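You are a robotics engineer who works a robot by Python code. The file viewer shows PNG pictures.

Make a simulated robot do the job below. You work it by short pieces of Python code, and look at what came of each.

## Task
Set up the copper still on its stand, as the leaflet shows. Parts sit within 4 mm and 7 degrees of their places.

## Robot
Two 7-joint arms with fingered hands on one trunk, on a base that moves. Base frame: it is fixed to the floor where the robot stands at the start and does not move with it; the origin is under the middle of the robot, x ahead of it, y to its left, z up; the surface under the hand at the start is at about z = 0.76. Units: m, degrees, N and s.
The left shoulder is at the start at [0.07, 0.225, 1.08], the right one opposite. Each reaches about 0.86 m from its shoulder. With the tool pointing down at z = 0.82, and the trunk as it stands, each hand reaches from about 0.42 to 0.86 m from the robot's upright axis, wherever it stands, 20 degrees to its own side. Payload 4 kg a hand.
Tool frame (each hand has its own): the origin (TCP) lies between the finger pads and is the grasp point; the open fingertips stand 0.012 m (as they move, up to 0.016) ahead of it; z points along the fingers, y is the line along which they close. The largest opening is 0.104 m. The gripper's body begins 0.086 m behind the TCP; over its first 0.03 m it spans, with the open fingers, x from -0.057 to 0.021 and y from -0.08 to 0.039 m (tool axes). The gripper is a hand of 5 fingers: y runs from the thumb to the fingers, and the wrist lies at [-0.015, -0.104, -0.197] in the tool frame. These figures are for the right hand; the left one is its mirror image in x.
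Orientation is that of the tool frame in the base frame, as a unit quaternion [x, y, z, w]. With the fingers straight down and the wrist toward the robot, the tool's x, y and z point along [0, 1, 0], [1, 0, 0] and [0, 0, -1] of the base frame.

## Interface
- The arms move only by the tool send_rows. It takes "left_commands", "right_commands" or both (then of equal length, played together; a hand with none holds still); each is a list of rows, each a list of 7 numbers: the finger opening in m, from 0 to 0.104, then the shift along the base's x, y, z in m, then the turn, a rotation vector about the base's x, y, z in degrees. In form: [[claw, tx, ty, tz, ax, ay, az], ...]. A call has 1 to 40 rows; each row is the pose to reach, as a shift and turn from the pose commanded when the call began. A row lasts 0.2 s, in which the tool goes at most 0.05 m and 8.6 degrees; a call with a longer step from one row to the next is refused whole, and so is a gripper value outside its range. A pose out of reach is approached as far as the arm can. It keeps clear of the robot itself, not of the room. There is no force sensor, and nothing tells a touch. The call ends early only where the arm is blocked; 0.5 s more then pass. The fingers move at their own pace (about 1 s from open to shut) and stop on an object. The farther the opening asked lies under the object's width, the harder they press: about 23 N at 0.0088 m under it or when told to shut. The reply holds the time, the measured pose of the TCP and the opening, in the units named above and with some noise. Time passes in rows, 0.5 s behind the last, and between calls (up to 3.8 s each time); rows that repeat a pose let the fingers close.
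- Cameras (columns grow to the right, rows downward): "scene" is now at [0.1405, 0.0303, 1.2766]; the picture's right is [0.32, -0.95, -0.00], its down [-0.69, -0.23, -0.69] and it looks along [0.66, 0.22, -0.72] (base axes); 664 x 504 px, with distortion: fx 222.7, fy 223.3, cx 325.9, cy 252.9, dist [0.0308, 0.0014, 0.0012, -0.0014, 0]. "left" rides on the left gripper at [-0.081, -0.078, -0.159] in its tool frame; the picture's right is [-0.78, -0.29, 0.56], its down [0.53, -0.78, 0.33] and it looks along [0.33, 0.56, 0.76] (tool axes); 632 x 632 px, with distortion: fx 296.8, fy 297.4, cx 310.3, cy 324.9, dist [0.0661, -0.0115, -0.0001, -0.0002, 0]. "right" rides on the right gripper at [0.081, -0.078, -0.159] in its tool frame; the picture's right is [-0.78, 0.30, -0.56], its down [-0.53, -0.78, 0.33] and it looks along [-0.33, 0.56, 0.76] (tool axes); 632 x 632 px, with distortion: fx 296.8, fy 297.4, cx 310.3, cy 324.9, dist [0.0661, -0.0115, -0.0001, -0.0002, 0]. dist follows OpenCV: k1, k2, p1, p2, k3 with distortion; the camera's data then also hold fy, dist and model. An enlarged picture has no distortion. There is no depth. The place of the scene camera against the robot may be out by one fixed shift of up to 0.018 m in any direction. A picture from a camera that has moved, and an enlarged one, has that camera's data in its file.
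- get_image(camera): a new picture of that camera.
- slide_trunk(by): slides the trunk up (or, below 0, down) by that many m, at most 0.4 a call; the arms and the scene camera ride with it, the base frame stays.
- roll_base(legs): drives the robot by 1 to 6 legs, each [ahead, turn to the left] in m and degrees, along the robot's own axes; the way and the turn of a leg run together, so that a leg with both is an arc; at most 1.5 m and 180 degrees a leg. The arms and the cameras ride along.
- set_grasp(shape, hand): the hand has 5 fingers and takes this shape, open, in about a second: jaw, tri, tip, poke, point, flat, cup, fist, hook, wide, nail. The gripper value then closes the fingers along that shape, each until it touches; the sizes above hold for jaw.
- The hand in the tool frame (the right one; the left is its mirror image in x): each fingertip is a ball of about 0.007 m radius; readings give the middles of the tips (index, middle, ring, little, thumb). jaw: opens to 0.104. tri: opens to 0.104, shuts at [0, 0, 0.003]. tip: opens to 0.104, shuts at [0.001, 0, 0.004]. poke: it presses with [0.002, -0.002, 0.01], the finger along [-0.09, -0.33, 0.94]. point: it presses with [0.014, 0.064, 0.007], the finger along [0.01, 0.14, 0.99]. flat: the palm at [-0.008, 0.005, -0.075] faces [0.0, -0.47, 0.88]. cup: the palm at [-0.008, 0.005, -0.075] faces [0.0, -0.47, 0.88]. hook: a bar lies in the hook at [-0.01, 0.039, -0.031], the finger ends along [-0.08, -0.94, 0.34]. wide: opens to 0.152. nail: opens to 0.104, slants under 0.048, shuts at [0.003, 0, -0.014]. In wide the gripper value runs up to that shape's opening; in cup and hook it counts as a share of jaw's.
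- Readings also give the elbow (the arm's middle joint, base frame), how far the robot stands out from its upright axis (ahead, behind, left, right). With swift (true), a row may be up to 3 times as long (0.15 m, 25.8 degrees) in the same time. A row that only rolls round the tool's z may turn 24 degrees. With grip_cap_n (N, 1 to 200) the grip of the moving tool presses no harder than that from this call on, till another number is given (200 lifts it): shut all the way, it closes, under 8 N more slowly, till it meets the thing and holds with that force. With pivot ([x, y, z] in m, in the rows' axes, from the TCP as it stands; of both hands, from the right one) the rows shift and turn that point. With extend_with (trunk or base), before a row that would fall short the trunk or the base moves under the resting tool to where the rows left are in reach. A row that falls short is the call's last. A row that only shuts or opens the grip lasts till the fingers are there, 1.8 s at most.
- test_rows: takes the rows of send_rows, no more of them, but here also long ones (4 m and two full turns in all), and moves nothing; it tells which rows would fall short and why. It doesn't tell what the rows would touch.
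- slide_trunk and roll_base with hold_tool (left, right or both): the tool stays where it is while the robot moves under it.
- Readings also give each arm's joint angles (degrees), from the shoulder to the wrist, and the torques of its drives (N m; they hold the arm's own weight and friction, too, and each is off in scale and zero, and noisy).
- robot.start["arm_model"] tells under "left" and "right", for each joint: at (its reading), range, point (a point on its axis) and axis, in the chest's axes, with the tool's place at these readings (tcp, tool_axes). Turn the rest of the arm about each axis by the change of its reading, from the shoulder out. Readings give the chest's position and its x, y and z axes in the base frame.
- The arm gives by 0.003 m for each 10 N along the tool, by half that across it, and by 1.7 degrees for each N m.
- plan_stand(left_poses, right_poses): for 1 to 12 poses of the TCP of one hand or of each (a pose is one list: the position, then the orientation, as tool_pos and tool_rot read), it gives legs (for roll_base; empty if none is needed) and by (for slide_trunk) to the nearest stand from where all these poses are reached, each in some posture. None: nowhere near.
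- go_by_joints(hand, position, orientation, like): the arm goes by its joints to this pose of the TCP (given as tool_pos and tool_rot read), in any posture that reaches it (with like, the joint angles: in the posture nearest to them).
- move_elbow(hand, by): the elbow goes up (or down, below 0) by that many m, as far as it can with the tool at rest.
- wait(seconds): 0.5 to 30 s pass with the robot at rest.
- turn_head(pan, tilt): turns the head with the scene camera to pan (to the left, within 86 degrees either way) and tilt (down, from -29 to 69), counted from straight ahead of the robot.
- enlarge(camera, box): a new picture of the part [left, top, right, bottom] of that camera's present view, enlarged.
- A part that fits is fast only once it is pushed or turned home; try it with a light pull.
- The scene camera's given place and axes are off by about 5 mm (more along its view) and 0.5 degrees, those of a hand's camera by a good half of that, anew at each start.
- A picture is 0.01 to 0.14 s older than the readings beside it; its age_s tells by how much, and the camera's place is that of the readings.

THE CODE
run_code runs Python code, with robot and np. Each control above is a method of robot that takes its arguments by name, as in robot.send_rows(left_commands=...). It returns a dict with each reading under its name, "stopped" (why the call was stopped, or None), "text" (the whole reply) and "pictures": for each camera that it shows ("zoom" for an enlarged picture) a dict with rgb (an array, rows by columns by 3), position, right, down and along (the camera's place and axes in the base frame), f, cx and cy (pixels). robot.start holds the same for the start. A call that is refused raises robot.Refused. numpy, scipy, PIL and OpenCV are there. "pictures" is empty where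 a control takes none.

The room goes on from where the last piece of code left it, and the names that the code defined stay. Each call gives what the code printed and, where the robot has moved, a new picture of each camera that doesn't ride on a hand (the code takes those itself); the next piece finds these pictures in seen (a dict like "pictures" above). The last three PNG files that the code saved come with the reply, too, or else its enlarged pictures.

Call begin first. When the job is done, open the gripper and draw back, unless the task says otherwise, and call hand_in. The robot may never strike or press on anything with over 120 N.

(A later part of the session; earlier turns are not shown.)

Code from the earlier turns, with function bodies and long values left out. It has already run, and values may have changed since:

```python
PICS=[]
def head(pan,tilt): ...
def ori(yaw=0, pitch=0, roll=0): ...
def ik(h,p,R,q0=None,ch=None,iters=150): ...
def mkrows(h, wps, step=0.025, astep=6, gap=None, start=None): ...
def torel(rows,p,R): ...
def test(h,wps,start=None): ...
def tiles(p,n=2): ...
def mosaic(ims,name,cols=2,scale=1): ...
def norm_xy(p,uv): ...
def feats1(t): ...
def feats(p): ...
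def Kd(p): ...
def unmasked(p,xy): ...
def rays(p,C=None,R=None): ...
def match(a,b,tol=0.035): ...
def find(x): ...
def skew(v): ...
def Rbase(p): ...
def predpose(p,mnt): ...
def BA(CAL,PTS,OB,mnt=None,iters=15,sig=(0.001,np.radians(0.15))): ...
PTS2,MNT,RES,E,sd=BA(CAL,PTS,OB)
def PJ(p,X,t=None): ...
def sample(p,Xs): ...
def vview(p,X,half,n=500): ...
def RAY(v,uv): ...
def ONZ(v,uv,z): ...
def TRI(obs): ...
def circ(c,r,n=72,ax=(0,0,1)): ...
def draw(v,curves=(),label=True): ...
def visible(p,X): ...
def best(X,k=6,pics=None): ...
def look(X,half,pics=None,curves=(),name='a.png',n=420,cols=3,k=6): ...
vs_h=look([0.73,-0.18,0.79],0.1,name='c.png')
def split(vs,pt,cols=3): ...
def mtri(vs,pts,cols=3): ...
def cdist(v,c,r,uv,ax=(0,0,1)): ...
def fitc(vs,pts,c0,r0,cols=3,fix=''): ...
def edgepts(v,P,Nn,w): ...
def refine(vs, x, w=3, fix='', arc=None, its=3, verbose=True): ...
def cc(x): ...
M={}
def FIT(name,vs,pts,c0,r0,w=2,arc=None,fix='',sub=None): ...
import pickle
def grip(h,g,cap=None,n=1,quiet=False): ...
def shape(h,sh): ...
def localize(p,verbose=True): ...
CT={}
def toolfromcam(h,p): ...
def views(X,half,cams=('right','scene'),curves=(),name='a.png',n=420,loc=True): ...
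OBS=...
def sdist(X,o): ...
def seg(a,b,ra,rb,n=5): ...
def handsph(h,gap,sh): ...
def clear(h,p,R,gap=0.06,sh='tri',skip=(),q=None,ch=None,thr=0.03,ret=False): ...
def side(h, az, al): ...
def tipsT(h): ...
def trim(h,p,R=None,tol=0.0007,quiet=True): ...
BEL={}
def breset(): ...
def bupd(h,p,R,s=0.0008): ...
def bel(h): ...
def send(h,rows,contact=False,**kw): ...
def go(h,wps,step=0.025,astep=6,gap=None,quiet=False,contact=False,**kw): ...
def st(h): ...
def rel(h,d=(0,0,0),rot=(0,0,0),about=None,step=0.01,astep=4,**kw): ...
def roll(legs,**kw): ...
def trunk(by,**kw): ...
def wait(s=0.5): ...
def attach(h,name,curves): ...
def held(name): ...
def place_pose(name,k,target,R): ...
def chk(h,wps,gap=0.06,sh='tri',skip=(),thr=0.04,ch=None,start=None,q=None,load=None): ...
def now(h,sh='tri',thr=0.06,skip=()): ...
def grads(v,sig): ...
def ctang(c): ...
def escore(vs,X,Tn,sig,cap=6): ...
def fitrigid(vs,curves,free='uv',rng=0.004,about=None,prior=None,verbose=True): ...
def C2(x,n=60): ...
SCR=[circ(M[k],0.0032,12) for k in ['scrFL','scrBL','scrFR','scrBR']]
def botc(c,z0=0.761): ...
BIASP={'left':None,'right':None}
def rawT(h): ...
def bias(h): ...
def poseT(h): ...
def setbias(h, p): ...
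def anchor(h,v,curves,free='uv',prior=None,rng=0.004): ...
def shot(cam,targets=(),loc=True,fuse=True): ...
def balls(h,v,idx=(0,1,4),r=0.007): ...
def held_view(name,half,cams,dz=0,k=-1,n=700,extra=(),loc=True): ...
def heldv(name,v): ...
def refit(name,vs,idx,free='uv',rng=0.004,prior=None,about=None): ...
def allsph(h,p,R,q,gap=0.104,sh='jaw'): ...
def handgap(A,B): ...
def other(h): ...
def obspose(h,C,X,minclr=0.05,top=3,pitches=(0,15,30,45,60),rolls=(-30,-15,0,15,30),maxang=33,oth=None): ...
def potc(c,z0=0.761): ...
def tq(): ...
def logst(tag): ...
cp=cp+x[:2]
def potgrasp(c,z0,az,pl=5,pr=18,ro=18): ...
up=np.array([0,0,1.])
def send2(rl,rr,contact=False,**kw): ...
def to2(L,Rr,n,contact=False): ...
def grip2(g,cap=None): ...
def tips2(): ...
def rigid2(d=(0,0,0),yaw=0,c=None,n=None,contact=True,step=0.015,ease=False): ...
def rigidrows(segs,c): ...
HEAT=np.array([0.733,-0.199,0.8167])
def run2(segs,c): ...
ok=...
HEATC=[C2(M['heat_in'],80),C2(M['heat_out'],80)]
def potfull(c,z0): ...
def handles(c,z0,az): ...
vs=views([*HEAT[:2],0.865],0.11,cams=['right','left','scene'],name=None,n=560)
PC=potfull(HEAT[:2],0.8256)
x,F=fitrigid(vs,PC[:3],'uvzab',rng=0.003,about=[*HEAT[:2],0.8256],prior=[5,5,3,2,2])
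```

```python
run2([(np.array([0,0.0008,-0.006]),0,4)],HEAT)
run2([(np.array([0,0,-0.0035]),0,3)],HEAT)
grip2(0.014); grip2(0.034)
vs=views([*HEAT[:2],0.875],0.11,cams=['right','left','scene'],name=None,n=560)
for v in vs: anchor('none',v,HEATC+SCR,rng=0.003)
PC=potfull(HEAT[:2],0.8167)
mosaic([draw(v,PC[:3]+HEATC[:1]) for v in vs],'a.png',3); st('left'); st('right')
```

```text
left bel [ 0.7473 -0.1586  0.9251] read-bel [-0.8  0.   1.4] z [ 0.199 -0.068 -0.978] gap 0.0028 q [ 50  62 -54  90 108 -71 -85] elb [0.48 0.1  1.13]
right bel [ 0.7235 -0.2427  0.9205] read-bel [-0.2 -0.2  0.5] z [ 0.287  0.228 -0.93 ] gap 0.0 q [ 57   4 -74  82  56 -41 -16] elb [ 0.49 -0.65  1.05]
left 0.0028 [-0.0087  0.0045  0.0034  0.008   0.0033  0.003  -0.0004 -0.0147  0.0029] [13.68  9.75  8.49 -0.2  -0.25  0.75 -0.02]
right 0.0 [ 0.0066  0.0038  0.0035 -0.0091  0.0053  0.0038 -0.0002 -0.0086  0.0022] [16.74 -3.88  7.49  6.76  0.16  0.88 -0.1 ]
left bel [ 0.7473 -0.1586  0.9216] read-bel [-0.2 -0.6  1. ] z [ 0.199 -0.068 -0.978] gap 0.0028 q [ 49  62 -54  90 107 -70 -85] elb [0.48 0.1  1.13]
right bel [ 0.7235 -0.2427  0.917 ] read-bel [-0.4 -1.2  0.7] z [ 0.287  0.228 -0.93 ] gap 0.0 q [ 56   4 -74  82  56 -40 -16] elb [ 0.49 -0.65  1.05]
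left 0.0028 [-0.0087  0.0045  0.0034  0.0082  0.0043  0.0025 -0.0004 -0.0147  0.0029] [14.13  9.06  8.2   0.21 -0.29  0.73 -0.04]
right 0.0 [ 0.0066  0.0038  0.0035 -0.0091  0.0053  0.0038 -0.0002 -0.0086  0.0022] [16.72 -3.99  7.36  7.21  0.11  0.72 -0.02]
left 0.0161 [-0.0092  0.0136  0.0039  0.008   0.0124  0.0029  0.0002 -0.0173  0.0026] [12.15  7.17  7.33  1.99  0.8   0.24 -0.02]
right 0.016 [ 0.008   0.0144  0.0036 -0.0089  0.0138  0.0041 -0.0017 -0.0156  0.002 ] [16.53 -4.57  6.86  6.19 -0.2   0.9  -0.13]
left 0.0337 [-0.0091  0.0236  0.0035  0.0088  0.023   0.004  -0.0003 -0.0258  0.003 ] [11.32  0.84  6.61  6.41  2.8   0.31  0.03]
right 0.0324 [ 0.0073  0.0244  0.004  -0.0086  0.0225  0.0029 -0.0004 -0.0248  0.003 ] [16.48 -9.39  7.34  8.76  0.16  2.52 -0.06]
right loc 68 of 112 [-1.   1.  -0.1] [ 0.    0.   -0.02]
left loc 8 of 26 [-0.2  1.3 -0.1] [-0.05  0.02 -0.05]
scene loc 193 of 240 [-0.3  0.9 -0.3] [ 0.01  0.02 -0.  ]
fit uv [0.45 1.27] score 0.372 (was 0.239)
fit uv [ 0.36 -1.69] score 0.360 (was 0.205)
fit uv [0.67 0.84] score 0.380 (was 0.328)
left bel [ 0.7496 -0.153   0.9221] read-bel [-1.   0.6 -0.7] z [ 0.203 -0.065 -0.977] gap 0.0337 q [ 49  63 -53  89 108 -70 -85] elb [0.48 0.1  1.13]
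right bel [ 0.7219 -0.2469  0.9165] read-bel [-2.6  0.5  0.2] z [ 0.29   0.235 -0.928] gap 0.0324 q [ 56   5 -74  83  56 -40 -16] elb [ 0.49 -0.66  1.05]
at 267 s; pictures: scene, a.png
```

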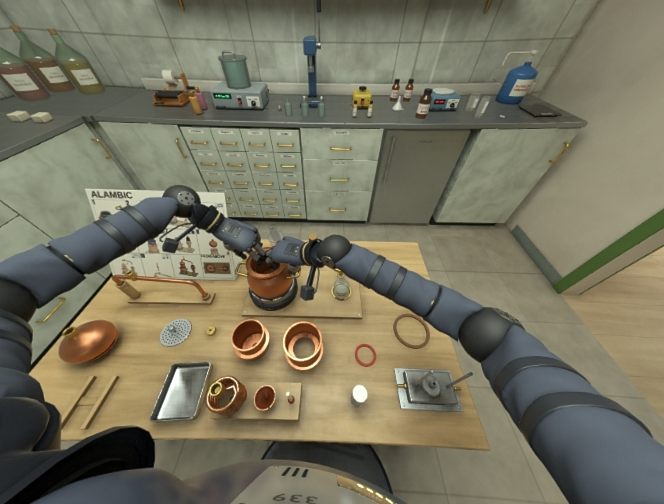

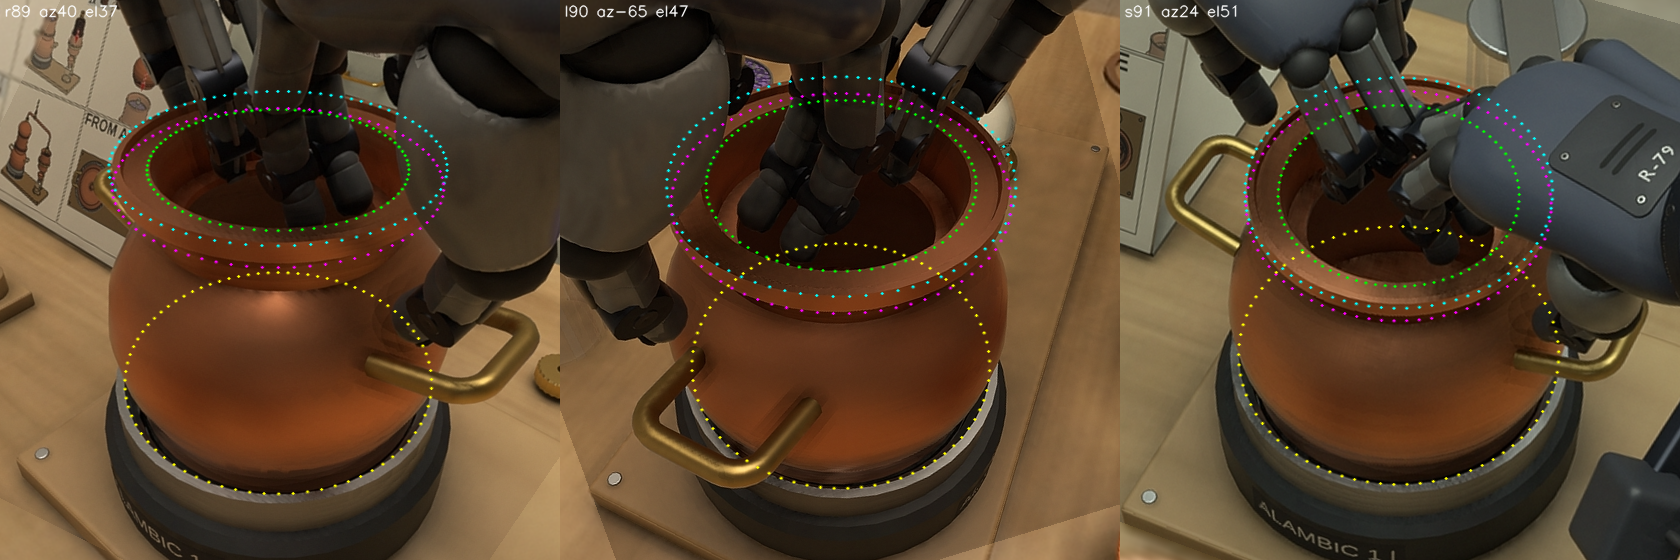

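```python
e=np.array([np.cos(np.radians(73.8)),np.sin(np.radians(73.8)),0])
L,Rr=bel('left'),bel('right')
to2((L[0]+0.003*e+0.003*up,L[1]),(Rr[0]-0.003*e+0.003*up,Rr[1]),2,True); tips2()
to2((L[0]+0.004*e+0.04*up,L[1]),(Rr[0]-0.004*e+0.04*up,Rr[1]),5); tips2()
to2((L[0]+0.06*e+[-0.03,0,0.12],L[1]),(Rr[0]-0.06*e+[-0.03,0,0.14],Rr[1]),6)
vs=views([*HEAT[:2],0.9],0.11,cams=['right','left','scene'],name=None,n=560)
for v in vs: anchor('none',v,HEATC+SCR,rng=0.003)
PC=potc(HEAT[:2],0.8167)
x,F=fitrigid(vs,PC,'uvzab',rng=0.003,about=[*HEAT[:2],0.926],prior=[5,5,3,2,2])
mosaic([draw(v,[F(c) for c in PC]+HEATC[:1]+handles(HEAT[:2],0.8167,90)) for v in vs],'a.png',3)
```

```text
left bel [ 0.7504 -0.1501  0.9251] read-bel [-1.1  0.7 -0.3] z [ 0.203 -0.065 -0.977] gap 0.0351 q [ 49  63 -53  89 108 -71 -86] elb [0.48 0.1  1.13]
right bel [ 0.7211 -0.2498  0.9195] read-bel [-1.4  1.   0.6] z [ 0.29   0.235 -0.928] gap 0.0334 q [ 56   5 -74  83  56 -40 -16] elb [ 0.48 -0.66  1.05]
left 0.0351 [-0.0091  0.0236  0.0035  0.0091  0.0271  0.004  -0.0003 -0.0258  0.003 ] [11.56  2.92  6.18  5.1   1.89  0.23  0.16]
right 0.0334 [ 0.0073  0.0244  0.004  -0.0083  0.0267  0.0041 -0.0004 -0.0248  0.003 ] [17.99 -8.33  7.49  7.64  0.13  2.08 -0.08]
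left bel [ 0.7478 -0.1524  0.9609] read-bel [0. 0. 0.] z [ 0.201 -0.064 -0.978] gap 0.0349 q [ 53  64 -53  91 109 -74 -82] elb [0.48 0.1  1.14]
right bel [ 0.7202 -0.2502  0.9563] read-bel [-1.9  1.6 -0.7] z [ 0.288  0.233 -0.929] gap 0.0332 q [ 59   5 -72  86  57 -44 -13] elb [ 0.5  -0.66  1.07]
left 0.0349 [-0.0091  0.0236  0.0035  0.0081  0.0253  0.0047 -0.0003 -0.0258  0.003 ] [11.91  3.92  7.21  3.19  1.26  0.24  0.07]
right 0.0332 [ 0.0073  0.0244  0.004  -0.0087  0.0248  0.0043 -0.0004 -0.0248  0.003 ] [17.38 -6.71  7.92  6.08  0.06  1.61 -0.1 ]
left bel [ 0.7373 -0.0956  1.0434] read-bel [ 0.7 -0.2  0.9] z [ 0.204 -0.061 -0.977] gap 0.0341 q [ 58  71 -47  91 115 -85 -82] elb [0.46 0.12 1.18]
right bel [ 0.6747 -0.303   1.0571] read-bel [-0.6  1.9  0.8] z [ 0.289  0.235 -0.928] gap 0.0332 q [ 66  15 -66 106  61 -56  -3] elb [ 0.49 -0.72  1.1 ]
right loc 77 of 108 [0.2 0.4 0.8] [ 0.01 -0.    0.06]
left loc 44 of 81 [0.5 0.9 0.2] [0.02 0.   0.09]
scene loc 235 of 295 [-0.3  1.1 -0.8] [0.02 0.02 0.  ]
fit uv [-0.12 -0.03] score 0.357 (was 0.357)
fit uv [-0.01 -0.22] score 0.363 (was 0.362)
fit uv [0.46 0.72] score 0.357 (was 0.317)
fit uvzab [ 1.65  0.56 -0.57 -0.2  -0.27] score 0.613 (was 0.452)
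at 271 s; pictures: scene, a.png
```

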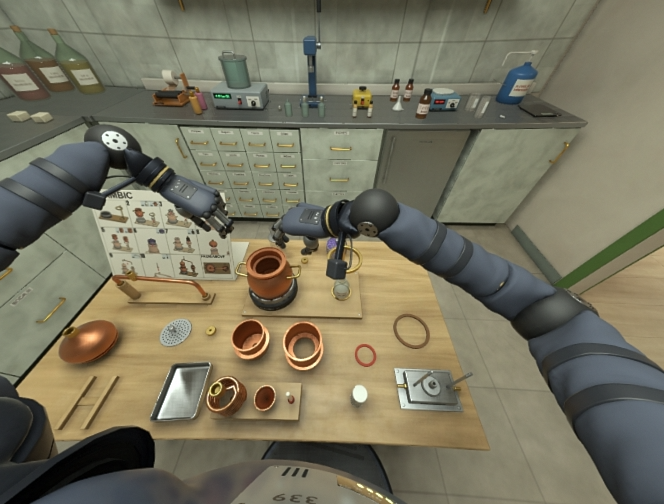

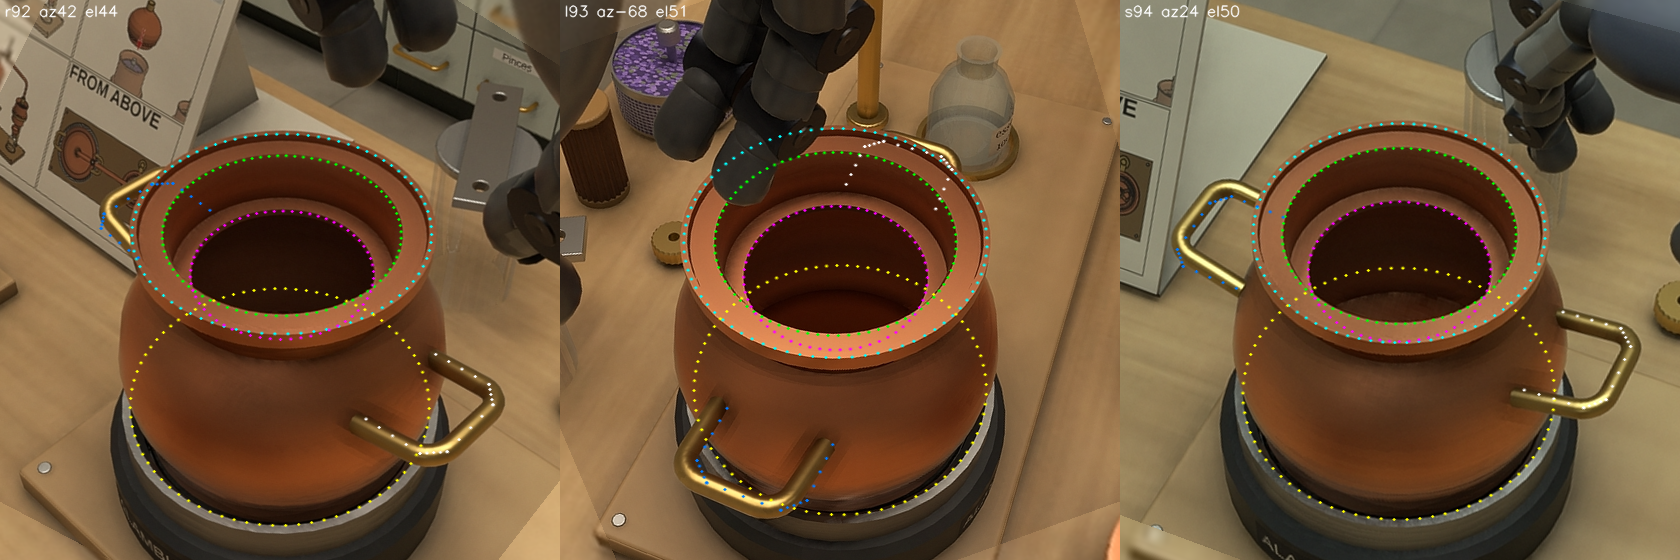

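```python
POT=np.array([0.7346,-0.1984,0.8162])
OBS['pot']=(0.7346,-0.1984,0.069,0.81,0.929); OBS['poth']=(0.71,0.76,-0.296,-0.10,0.88,0.895)
pickle.dump((M,MNT,CT,POT),open('M.pkl','wb'))
go('left',[([0.68,-0.05,1.12],ori(-70,5,5))],quiet=True); go('right',[([0.68,-0.42,1.1],ori(45,15,-10))],quiet=True)
roll([[0,-33],[-0.322,0],[0,43]])
BIASP['left']=BIASP['right']=None; breset()
shape('right','tip'); grip('right',0.054)
head(0,48)
```

```text
left T [0.384  0.2438 1.1188] z [ 0.121 -0.032 -0.992] y [ 0.499 -0.862  0.088] gap 0.0341 q [55.1, 95.1, -43.5, 107.1, 124.0, -67.9, -50.3] elb [0.023 0.4   1.249]
right T [ 0.4482 -0.1173  1.1   ] z [ 0.29   0.108 -0.951] y [0.556 0.79  0.259] gap 0.0332 q [68.1, 25.5, -59.2, 119.6, 48.6, -75.4, 25.2] elb [ 0.307 -0.505  1.125]
base T [-0.0478 -0.1509] -0.4 chest z 1.2283 clock 280.4
gap 0.0542 [[-0.0003, 0.0332, 0.0039], [-0.0098, -0.0044, -0.048], [-0.0247, -0.0071, -0.0553], [-0.0365, -0.0093, -0.0624], [0.0004, -0.0348, 0.0035]]
at 284 s; pictures: scene
```

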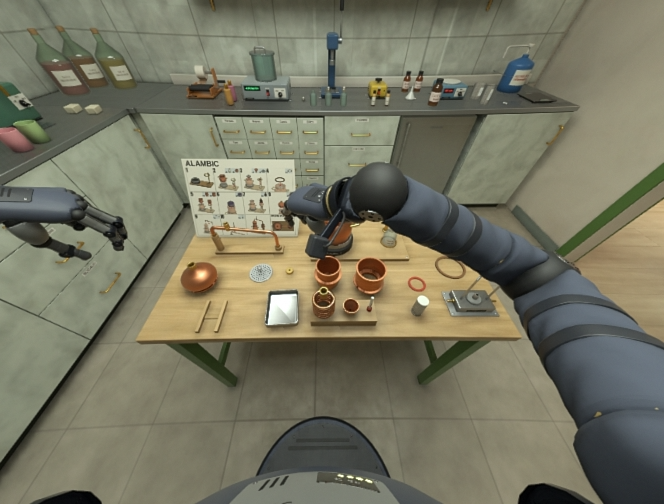

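```python
Rf=side('right',10,33); cf=M['fun_out'][:2]
w=[([0.46,-0.24,1.07],Rf)]
chk('right',w,0.054,'tip'); print(test('right',w+[([*cf,0.9],Rf),([*cf,0.82],Rf)]))
go('right',w,step=0.02)
op=obspose('left',[0.42,0.1,1.1],[0.42,-0.24,1.08],maxang=35,minclr=0.05,top=3,pitches=(15,30,45,60,75))
```

```text
rows 14 ik err 0.0000 q [ 14. -15. -38. 125. -62. -99. 102.] []
every row is in reach
right fingertips at the last pose, as now bent (base frame): [[0.502, -0.104, 0.819], [0.441, -0.095, 0.839], [0.426, -0.101, 0.83], [0.416, -0.106, 0.825], [0.465, -0.046, 0.819]]
right bel [ 0.4592 -0.2401  1.07  ] read-bel [-0.3 -0.1  0. ] z [ 0.826  0.144 -0.545] gap 0.0525 q [  25   -2  -46  125  -51 -114  112] elb [ 0.18 -0.35  0.93]
(-75, 30, -15) [ 0.495 -0.038  0.989] [ 45.  38. -38.  82. 115. -71. -55.] hand gap 0.100
(-90, 30, 15) [ 0.538 -0.032  1.025] [ 47.  41. -38.  87. 110. -62. -70.] hand gap 0.111
(-90, 30, 0) [ 0.5   -0.044  1.002] [ 48.  38. -40.  83. 114. -73. -66.] hand gap 0.086
at 289 s; pictures: scene
```

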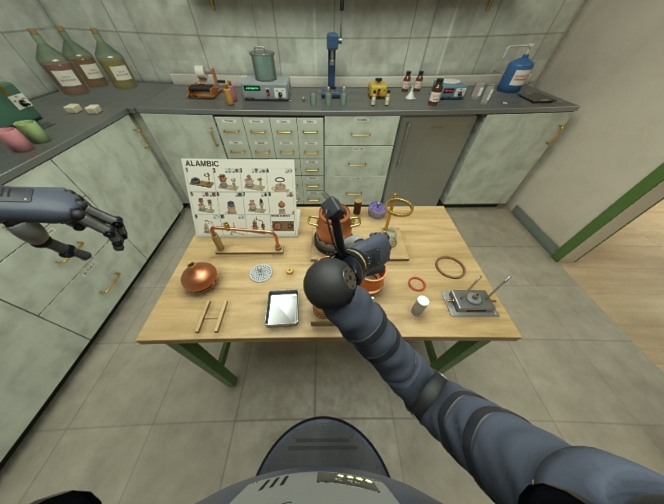

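```python
go('left',[([0.53,0.0,1.04],ori(-88,30,12))],step=0.025)
def sphcurves(h,v,gap,sh,groups=('fing','fing2','palm','wrist','cam')):
    p,R=v['pic']['tool'] if v['cam']==h else bel(h); G=handsph(h,gap,sh); out=[]
    for k in groups:
        out.append(np.vstack([circ(s[:3]@R.T+p,s[3],max(10,int(s[3]*1000)),s[:3]@R.T+p-v['C']) for s in G[k]]))
    return out
p,R=bel('right')
vs=views(p+R@[0,-0.02,-0.08],0.15,cams=['left','right'],name=None,n=800)
v2=views(p+R@[0,0,-0.03],0.07,cams=['right'],name=None,n=800)
mosaic([draw(v,sphcurves('right',v,0.054,'tip')) for v in [vs[0],v2[0]]],'a.png')
mosaic([draw(v) for v in [vs[0],v2[0]]],'b.png')
```

```text
left bel [0.5307 0.0024 1.0405] read-bel [0.3 0.9 0.2] z [ 0.226 -0.48  -0.847] gap 0.0341 q [ 53  49 -46  87 121 -61 -72] elb [0.22 0.31 1.1 ]
left loc 66 of 79 [-0.1  0.8  0.6] [-0.03 -0.04  0.01]
right loc 114 of 167 [-0.   0.4  0.4] [-0.03  0.   -0.  ]
right loc 124 of 177 [0.2 0.2 0.2] [-0.03  0.01 -0.01]
at 292 s; pictures: scene, a.png, b.png
```

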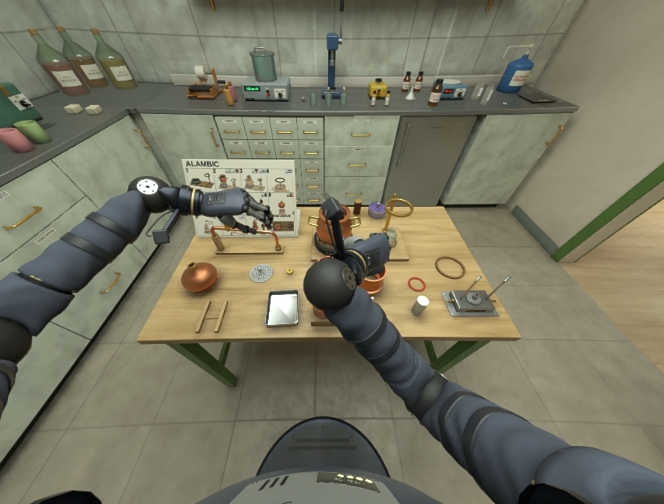

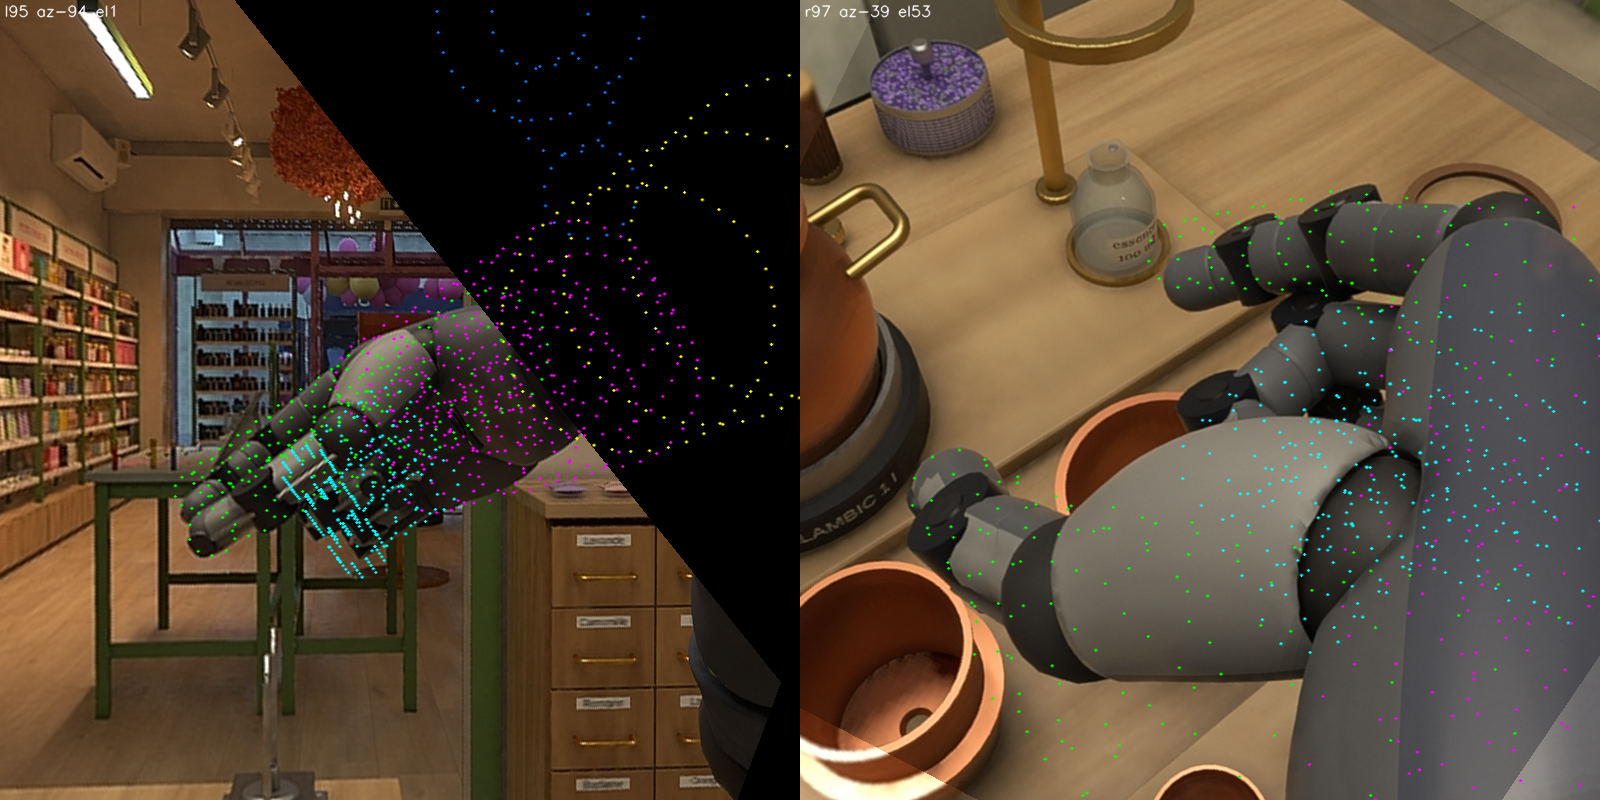

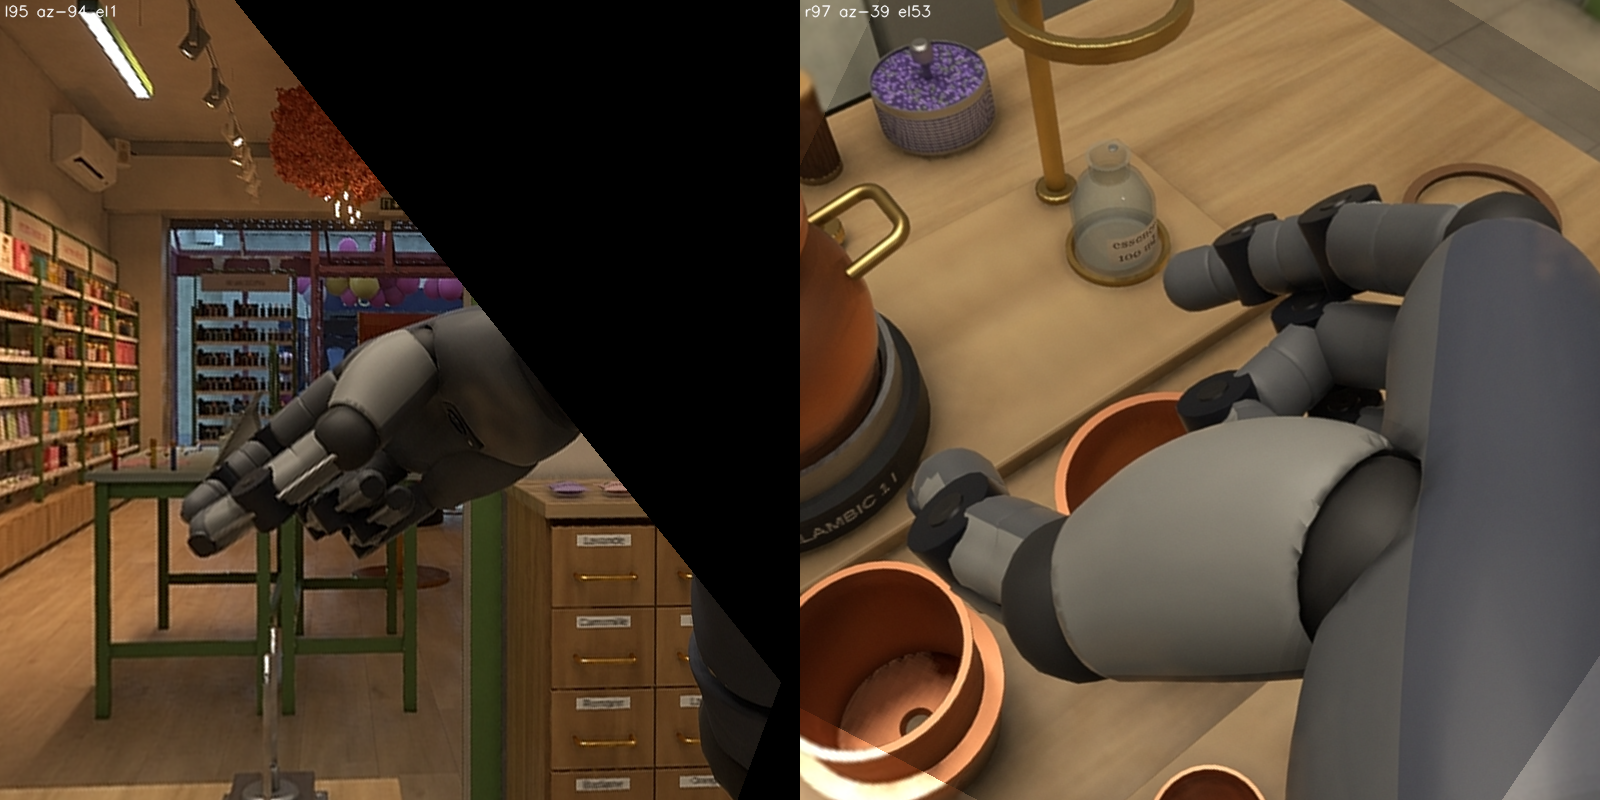

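```python
vv=[vs[0],v2[0]]; p,R=v2[0]['pic']['tool']
for n,a,b in [('ttip',(212,530),(955,487)),('tIPcap',(252,478),(942,510)),('tMCP',(345,438),(1068,605)),('itip',(203,505),(1195,280)),('iDIPcap',(224,470),(1237,233)),('iPIPcap',(262,433),(1335,206)),('iMCP',(365,360),(1505,240)),('mDIPcap',(303,497),(1210,387))]:
    X,e=TRI([split(vv,a,2),split(vv,b,2)]); print(n,((X-p)@R*1000).round(1),np.abs(e).max())
vs_coil2=look([0.424,-0.158,0.84],0.05,pics=[PICS[17],PICS[23],PICS[31]],curves=[circ([0.424,-0.1583,z],0.033) for z in (0.81,0.86)],n=520)
```

```text
ttip [  0.6 -33.5   2.9] 2.0
tIPcap [  9.1 -42.8 -18. ] 2.0
tMCP [  2.6 -44.5 -51.7] 0.7
itip [ 0.8 34.1  2.6] 2.0
iDIPcap [  8.5  38.6 -12. ] 6.5
iPIPcap [ 11.1  44.8 -34.2] 2.8
iMCP [ 15.6  24.1 -84.5] 9.2
mDIPcap [ -9.3   6.2 -28.7] 31.5
at 292 s; pictures: a.png
```

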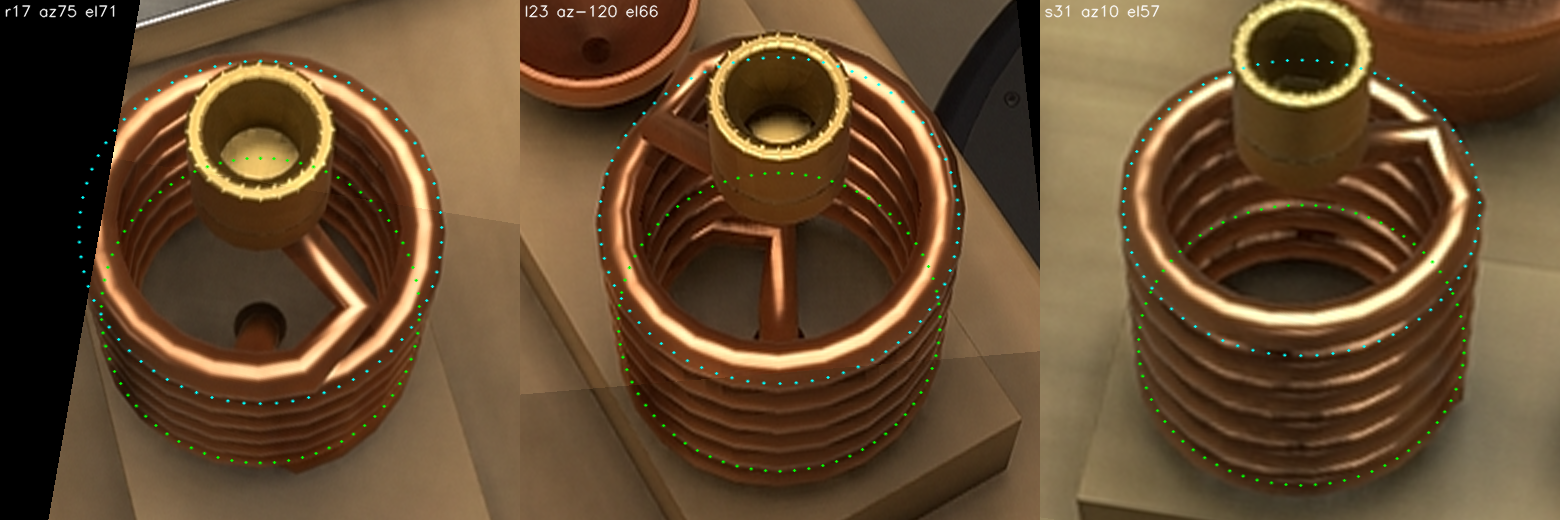

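```python
def pinchsph():
    G={}
    G['thumb']=np.vstack([seg([0,-0.034,0.003],[0.0005,-0.043,-0.018],0.0078,0.010,6),seg([0.0005,-0.043,-0.018],[0.0026,-0.0445,-0.052],0.009,0.012,6),seg([0.003,-0.044,-0.062],[0.005,-0.04,-0.105],0.016,0.019,5)])
    G['index']=np.vstack([seg([0.0005,0.034,0.003],[0.002,0.039,-0.012],0.0065,0.0075,5),seg([0.002,0.039,-0.012],[0.004,0.045,-0.034],0.0075,0.0085,6),seg([0.004,0.045,-0.034],[0.011,0.026,-0.082],0.0085,0.011,8)])
    G['curl']=np.vstack([np.vstack([seg([x,0.026,-0.08],[x,0.03,z-0.005],0.01,0.009),seg([x,0.03,z-0.005],[x,0.005,z],0.009,0.008),seg([x,0.005,z],[x,-0.005,z-0.016],0.008,0.007)]) for x,z in [(-0.01,-0.032),(-0.026,-0.038),(-0.04,-0.047)]])
    G['palm']=np.vstack([seg([x,0.02,-0.088],[x*0.6-0.006,-0.055,-0.14],0.014,0.03) for x in [0.008,-0.017,-0.042]])
    G['wrist']=seg([-0.015,-0.071,-0.153],[-0.015,-0.104,-0.197],0.038,0.04,3)
    G['cam']=handsph('right',0.05,'tip')['cam']
    return G
def pclear(p,R,obs,thr=0.025):
    out=[]
    for k,v in pinchsph().items():
        X=v[:,:3]@R.T+p
        for n,o in obs.items():
            d=(sdist(X,np.array(o))-v[:,3]).min()
            if d<thr: out.append((round(d*1000,1),k,n))
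    return sorted([(float(a),b,c) for a,b,c in out])
OBS['coil']=(0.424,-0.1583,0.0335,0.76,0.872); OBS['th']=(0.4238,-0.298,0.0045,0.76,0.868); OBS['thc']=(0.4238,-0.298,0.0075,0.76,0.807); OBS['fun']=(*cf,0.0242,0.79,0.822)
for al in [25,33]:
  for az in [5,10,14,18,22]:
    R=side('right',az,al); p=np.array([*cf,0.8178])-0.003*R[:,2]
    print(al,az,pclear(p,R,OBS,0.012))
print('place')
for al in [15,20,25,30,35]:
  for z in [0.875,0.905]:
    R=side('right',30,al); p=np.array([0.7334,-0.4232,z])-0.003*R[:,2]
    print(al,z,pclear(p,R,OBS,0.03))
```

```text
25 5 [(2.0, 'thumb', 'fun'), (3.0, 'thumb', 'coil'), (3.3, 'index', 'fun'), (4.2, 'curl', 'fun'), (8.2, 'index', 'th')]
25 10 [(2.0, 'thumb', 'fun'), (3.3, 'index', 'fun'), (4.2, 'curl', 'fun'), (5.9, 'index', 'th'), (5.9, 'thumb', 'coil')]
25 14 [(2.0, 'thumb', 'fun'), (3.3, 'index', 'fun'), (3.7, 'index', 'th'), (4.2, 'curl', 'fun'), (7.8, 'thumb', 'coil')]
25 18 [(1.4, 'index', 'th'), (2.0, 'thumb', 'fun'), (3.3, 'index', 'fun'), (4.2, 'curl', 'fun'), (9.3, 'thumb', 'coil'), (11.3, 'curl', 'block')]
25 22 [(-1.2, 'index', 'th'), (2.0, 'thumb', 'fun'), (3.3, 'index', 'fun'), (4.2, 'curl', 'fun'), (9.4, 'curl', 'block'), (10.6, 'thumb', 'coil')]
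33 5 [(2.0, 'thumb', 'fun'), (2.2, 'thumb', 'coil'), (3.3, 'index', 'fun'), (4.7, 'curl', 'fun'), (7.8, 'index', 'th')]
33 10 [(2.0, 'thumb', 'fun'), (3.3, 'index', 'fun'), (4.7, 'curl', 'fun'), (5.3, 'index', 'th'), (5.4, 'thumb', 'coil')]
33 14 [(2.0, 'thumb', 'fun'), (3.0, 'index', 'th'), (3.3, 'index', 'fun'), (4.7, 'curl', 'fun'), (7.5, 'thumb', 'coil')]
33 18 [(0.5, 'index', 'th'), (2.0, 'thumb', 'fun'), (3.3, 'index', 'fun'), (4.7, 'curl', 'fun'), (9.2, 'thumb', 'coil')]
33 22 [(-2.2, 'index', 'th'), (2.0, 'thumb', 'fun'), (3.3, 'index', 'fun'), (4.7, 'curl', 'fun'), (10.6, 'thumb', 'coil')]
place
15 0.875 [(14.9, 'curl', 'bottle'), (17.5, 'thumb', 'bottle'), (19.3, 'index', 'bottle')]
15 0.905 [(12.3, 'index', 'ring'), (15.0, 'thumb', 'ring'), (24.7, 'palm', 'ring'), (25.6, 'curl', 'ring')]
20 0.875 [(17.5, 'thumb', 'bottle'), (17.8, 'curl', 'bottle'), (19.3, 'index', 'bottle'), (29.6, 'index', 'ring')]
20 0.905 [(8.0, 'index', 'ring'), (11.2, 'thumb', 'ring'), (21.2, 'curl', 'ring'), (21.3, 'palm', 'ring')]
25 0.875 [(17.5, 'thumb', 'bottle'), (19.3, 'index', 'bottle'), (20.7, 'curl', 'bottle'), (23.1, 'index', 'ring'), (24.2, 'palm', 'ring'), (26.9, 'thumb', 'ring')]
25 0.905 [(3.9, 'index', 'ring'), (7.4, 'thumb', 'ring'), (16.4, 'curl', 'ring'), (17.7, 'palm', 'ring')]
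30 0.875 [(16.5, 'index', 'ring'), (17.2, 'palm', 'ring'), (17.5, 'thumb', 'bottle'), (19.2, 'index', 'bottle'), (20.9, 'thumb', 'ring'), (23.8, 'curl', 'bottle')]
30 0.905 [(0.3, 'index', 'ring'), (3.7, 'thumb', 'ring'), (11.6, 'curl', 'ring'), (13.6, 'palm', 'ring')]
35 0.875 [(9.8, 'index', 'ring'), (10.4, 'palm', 'ring'), (14.9, 'thumb', 'ring'), (17.5, 'thumb', 'bottle'), (19.2, 'index', 'bottle'), (26.8, 'curl', 'bottle'), (29.6, 'curl', 'ring')]
35 0.905 [(-3.0, 'index', 'ring'), (0.1, 'thumb', 'ring'), (6.8, 'curl', 'ring'), (10.2, 'palm', 'ring')]
at 292 s; pictures: none, as the robot has not moved
```

```python
Rf=side('right',10.5,25); pf=np.array([*cf,0.8178])-0.003*Rf[:,2]
go('left',[([0.55,0.12,1.08],ori(-80,20,5))],step=0.025,quiet=True)
w=[(pf+[0.02,0,0.15],Rf),(pf+[0,0,0.075],Rf)]
chk('right',w+[(pf,Rf)],0.054,'tip',skip=['fun','coil','th','thc']); print(test('right',w+[(pf,Rf)]))
go('right',w,step=0.02)
for C in [[0.6,0.0,1.08],[0.6,0.05,1.12]]:
    op=obspose('left',C,[*cf,0.83],maxang=38,minclr=0.05,top=2)
```

```text
rows 10 ik err 0.0000 q [-11.  -1. -37. 100. -76. -67. 154.] [(7, 'block', 'fing2', 9), (24, 'table', 'fing2', 9), (29, 'coils', 'fing', 6)]
every row is in reach
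right fingertips at the last pose, as now bent (base frame): [[0.498, -0.105, 0.818], [0.436, -0.099, 0.831], [0.422, -0.103, 0.82], [0.412, -0.108, 0.813], [0.461, -0.047, 0.818]]
right bel [ 0.4216 -0.2413  0.895 ] read-bel [ 0.4 -0.5  0.6] z [ 0.89   0.163 -0.425] gap 0.0525 q [  4  12 -56 113 -60 -93 149] elb [ 0.06 -0.43  0.9 ]
at 296 s; pictures: scene
```

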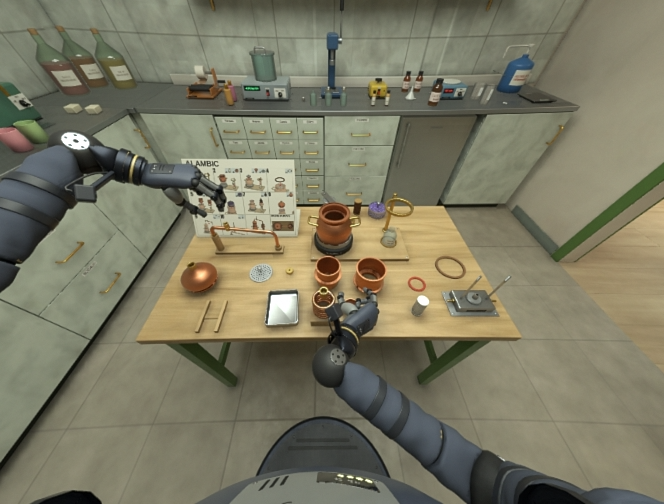

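```python
def func(c,z=0.822): return [circ([*c,z],0.0241,60),circ([*c,z],0.0223,60)]
COILT=[circ([0.424,-0.1583,0.906],0.0116,30)]
vs=views([*cf,0.85],0.075,cams=['right','scene','left'],name=None,n=560)
anchor('right',vs[0],func(cf)); fitrigid(vs[1:2],func(cf)); st('right')
mosaic([draw(v,func(cf)+balls('right',v,(0,4))+COILT) for v in vs],'a.png',3)
```

```text
right loc 53 of 75 [1.  1.  0.3] [-0.03  0.13  0.02]
scene loc 235 of 297 [-0.3  0.8 -0.5] [0.01 0.02 0.01]
left loc 56 of 88 [ 0.1 -0.   0.8] [ 0.02 -0.03 -0.04]
fit uv [-4.82  1.43] score 0.182 (was 0.104)
bias [ 4.7 -0.9 -0.1] [ 5.8  0.2 -0.4]
fit uv [0.84 0.3 ] score 0.278 (was 0.203)
right bel [ 0.4278 -0.2416  0.8952] read-bel [-0.5 -0.5  0.1] z [ 0.891  0.159 -0.426] gap 0.0525 q [  4  12 -56 113 -60 -93 149] elb [ 0.06 -0.43  0.9 ]
at 296 s; pictures: a.png
```

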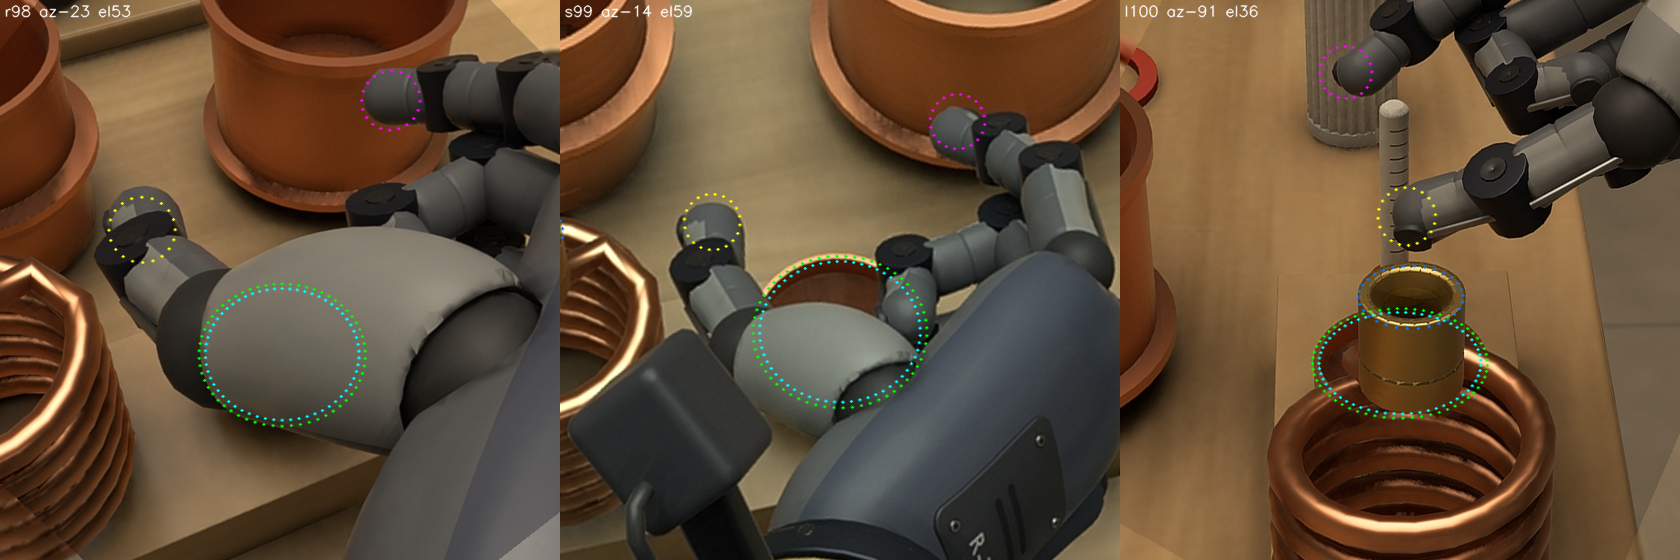

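```python
def setloc(h,p):
    tp,tR=toolfromcam(h,p); BEL[h]['p']=tp; BEL[h]['R']=tR; BEL[h]['var']=0.0004**2; p['tool']=(tp,tR); setbias(h,p)
p=vs[0]['pic']; p['C']=p['C']+[-0.00482,0.00143,0]; setloc('right',p); st('right')
ah=np.array([np.cos(np.radians(10.5)),np.sin(np.radians(10.5)),0])
go('right',[(pf-0.035*ah+[0,0,0.06],Rf),(pf-0.035*ah+[0,0,0.012],Rf)],step=0.012)
vs=views([*cf,0.825],0.075,cams=['right','scene','left'],name=None,n=560)
fitrigid(vs[:1],func(cf)); fitrigid(vs[1:2],func(cf)); st('right')
mosaic([draw(v,func(cf)+balls('right',v,(0,4))+COILT) for v in vs],'a.png',3)
```

```text
bias [-0.1  0.5 -0.1] [ 1.   1.6 -0.4]
right bel [ 0.423  -0.2402  0.8952] read-bel [-0.5 -0.5  0.1] z [ 0.891  0.159 -0.426] gap 0.0525 q [  4  12 -56 113 -60 -93 149] elb [ 0.06 -0.43  0.9 ]
right bel [ 0.3861 -0.2476  0.831 ] read-bel [-1.1 -1.2 -0.1] z [ 0.891  0.169 -0.42 ] gap 0.0525 q [ -2  15 -58 106 -64 -89 162] elb [ 0.02 -0.45  0.91]
right loc 45 of 78 [-0.2 -0.7 -0.4] [-0.03  0.04  0.11]
scene loc 235 of 295 [-0.3  0.9 -0.4] [0.01 0.02 0.01]
left loc 60 of 89 [ 0.1 -0.1  0.2] [ 0.01 -0.03 -0.03]
fit uv [ 0.84 -1.01] score 0.780 (was 0.487)
fit uv [0.99 0.62] score 0.856 (was 0.610)
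right bel [ 0.3861 -0.2477  0.8307] read-bel [-1.1 -1.1  0.2] z [ 0.892  0.171 -0.419] gap 0.0525 q [ -2  15 -58 106 -64 -89 162] elb [ 0.02 -0.45  0.91]
at 298 s; pictures: scene, a.png
```

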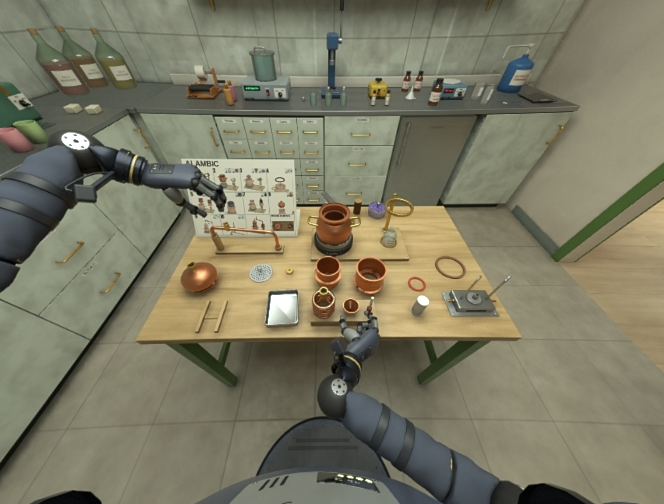

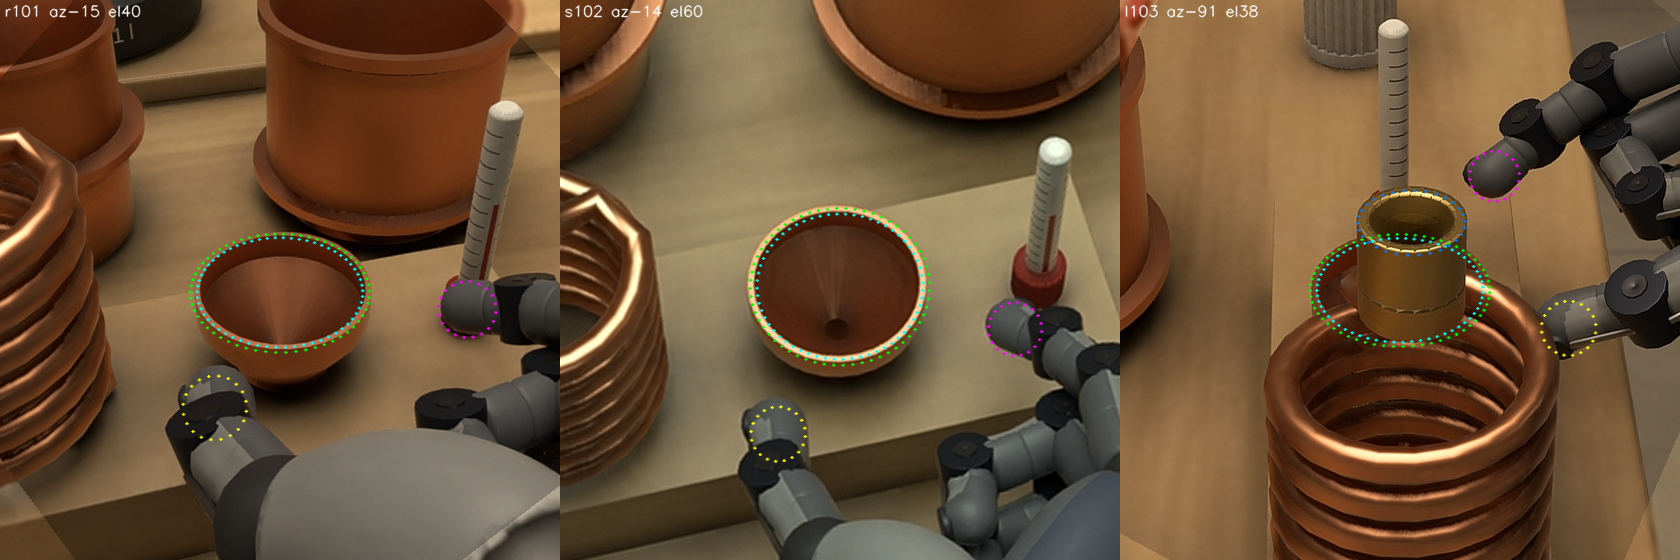

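```python
anchor('right',vs[0],func(cf),'uvz',prior=[3,3,1]); st('right')
go('right',[(pf+[0,0,0.012],Rf)],step=0.006)
vs=views([*cf,0.825],0.06,cams=['right','scene'],name=None,n=700,loc=False)
anchor('right',vs[0],func(cf),'uv',rng=0.002); st('right')
mosaic([draw(v,func(cf)+balls('right',v,(0,4))) for v in vs],'a.png',2)
```

```text
fit uvz [ 1.13 -1.1  -0.29] score 0.781 (was 0.487)
bias [-1.2  0.8 -0. ] [ 0.2  2.9 -0.3]
right bel [ 0.3849 -0.2469  0.8308] read-bel [-0.7 -1.1  0.2] z [ 0.892  0.171 -0.418] gap 0.0525 q [ -2  15 -58 106 -64 -89 162] elb [ 0.02 -0.45  0.91]
right bel [ 0.4212 -0.2407  0.831 ] read-bel [ 0.5 -0.5 -0.3] z [ 0.89   0.164 -0.425] gap 0.0525 q [  3  12 -56 102 -60 -88 160] elb [ 0.05 -0.43  0.9 ]
fit uv [-0.31  0.03] score 0.518 (was 0.498)
bias [-1.5 -0.1  0.4] [-0.4  2.6 -0. ]
right bel [ 0.4217 -0.2404  0.8309] read-bel [-0.5 -1.4  0.2] z [ 0.89   0.162 -0.427] gap 0.0525 q [  3  12 -56 102 -60 -88 160] elb [ 0.05 -0.43  0.9 ]
at 300 s; pictures: scene, a.png
```

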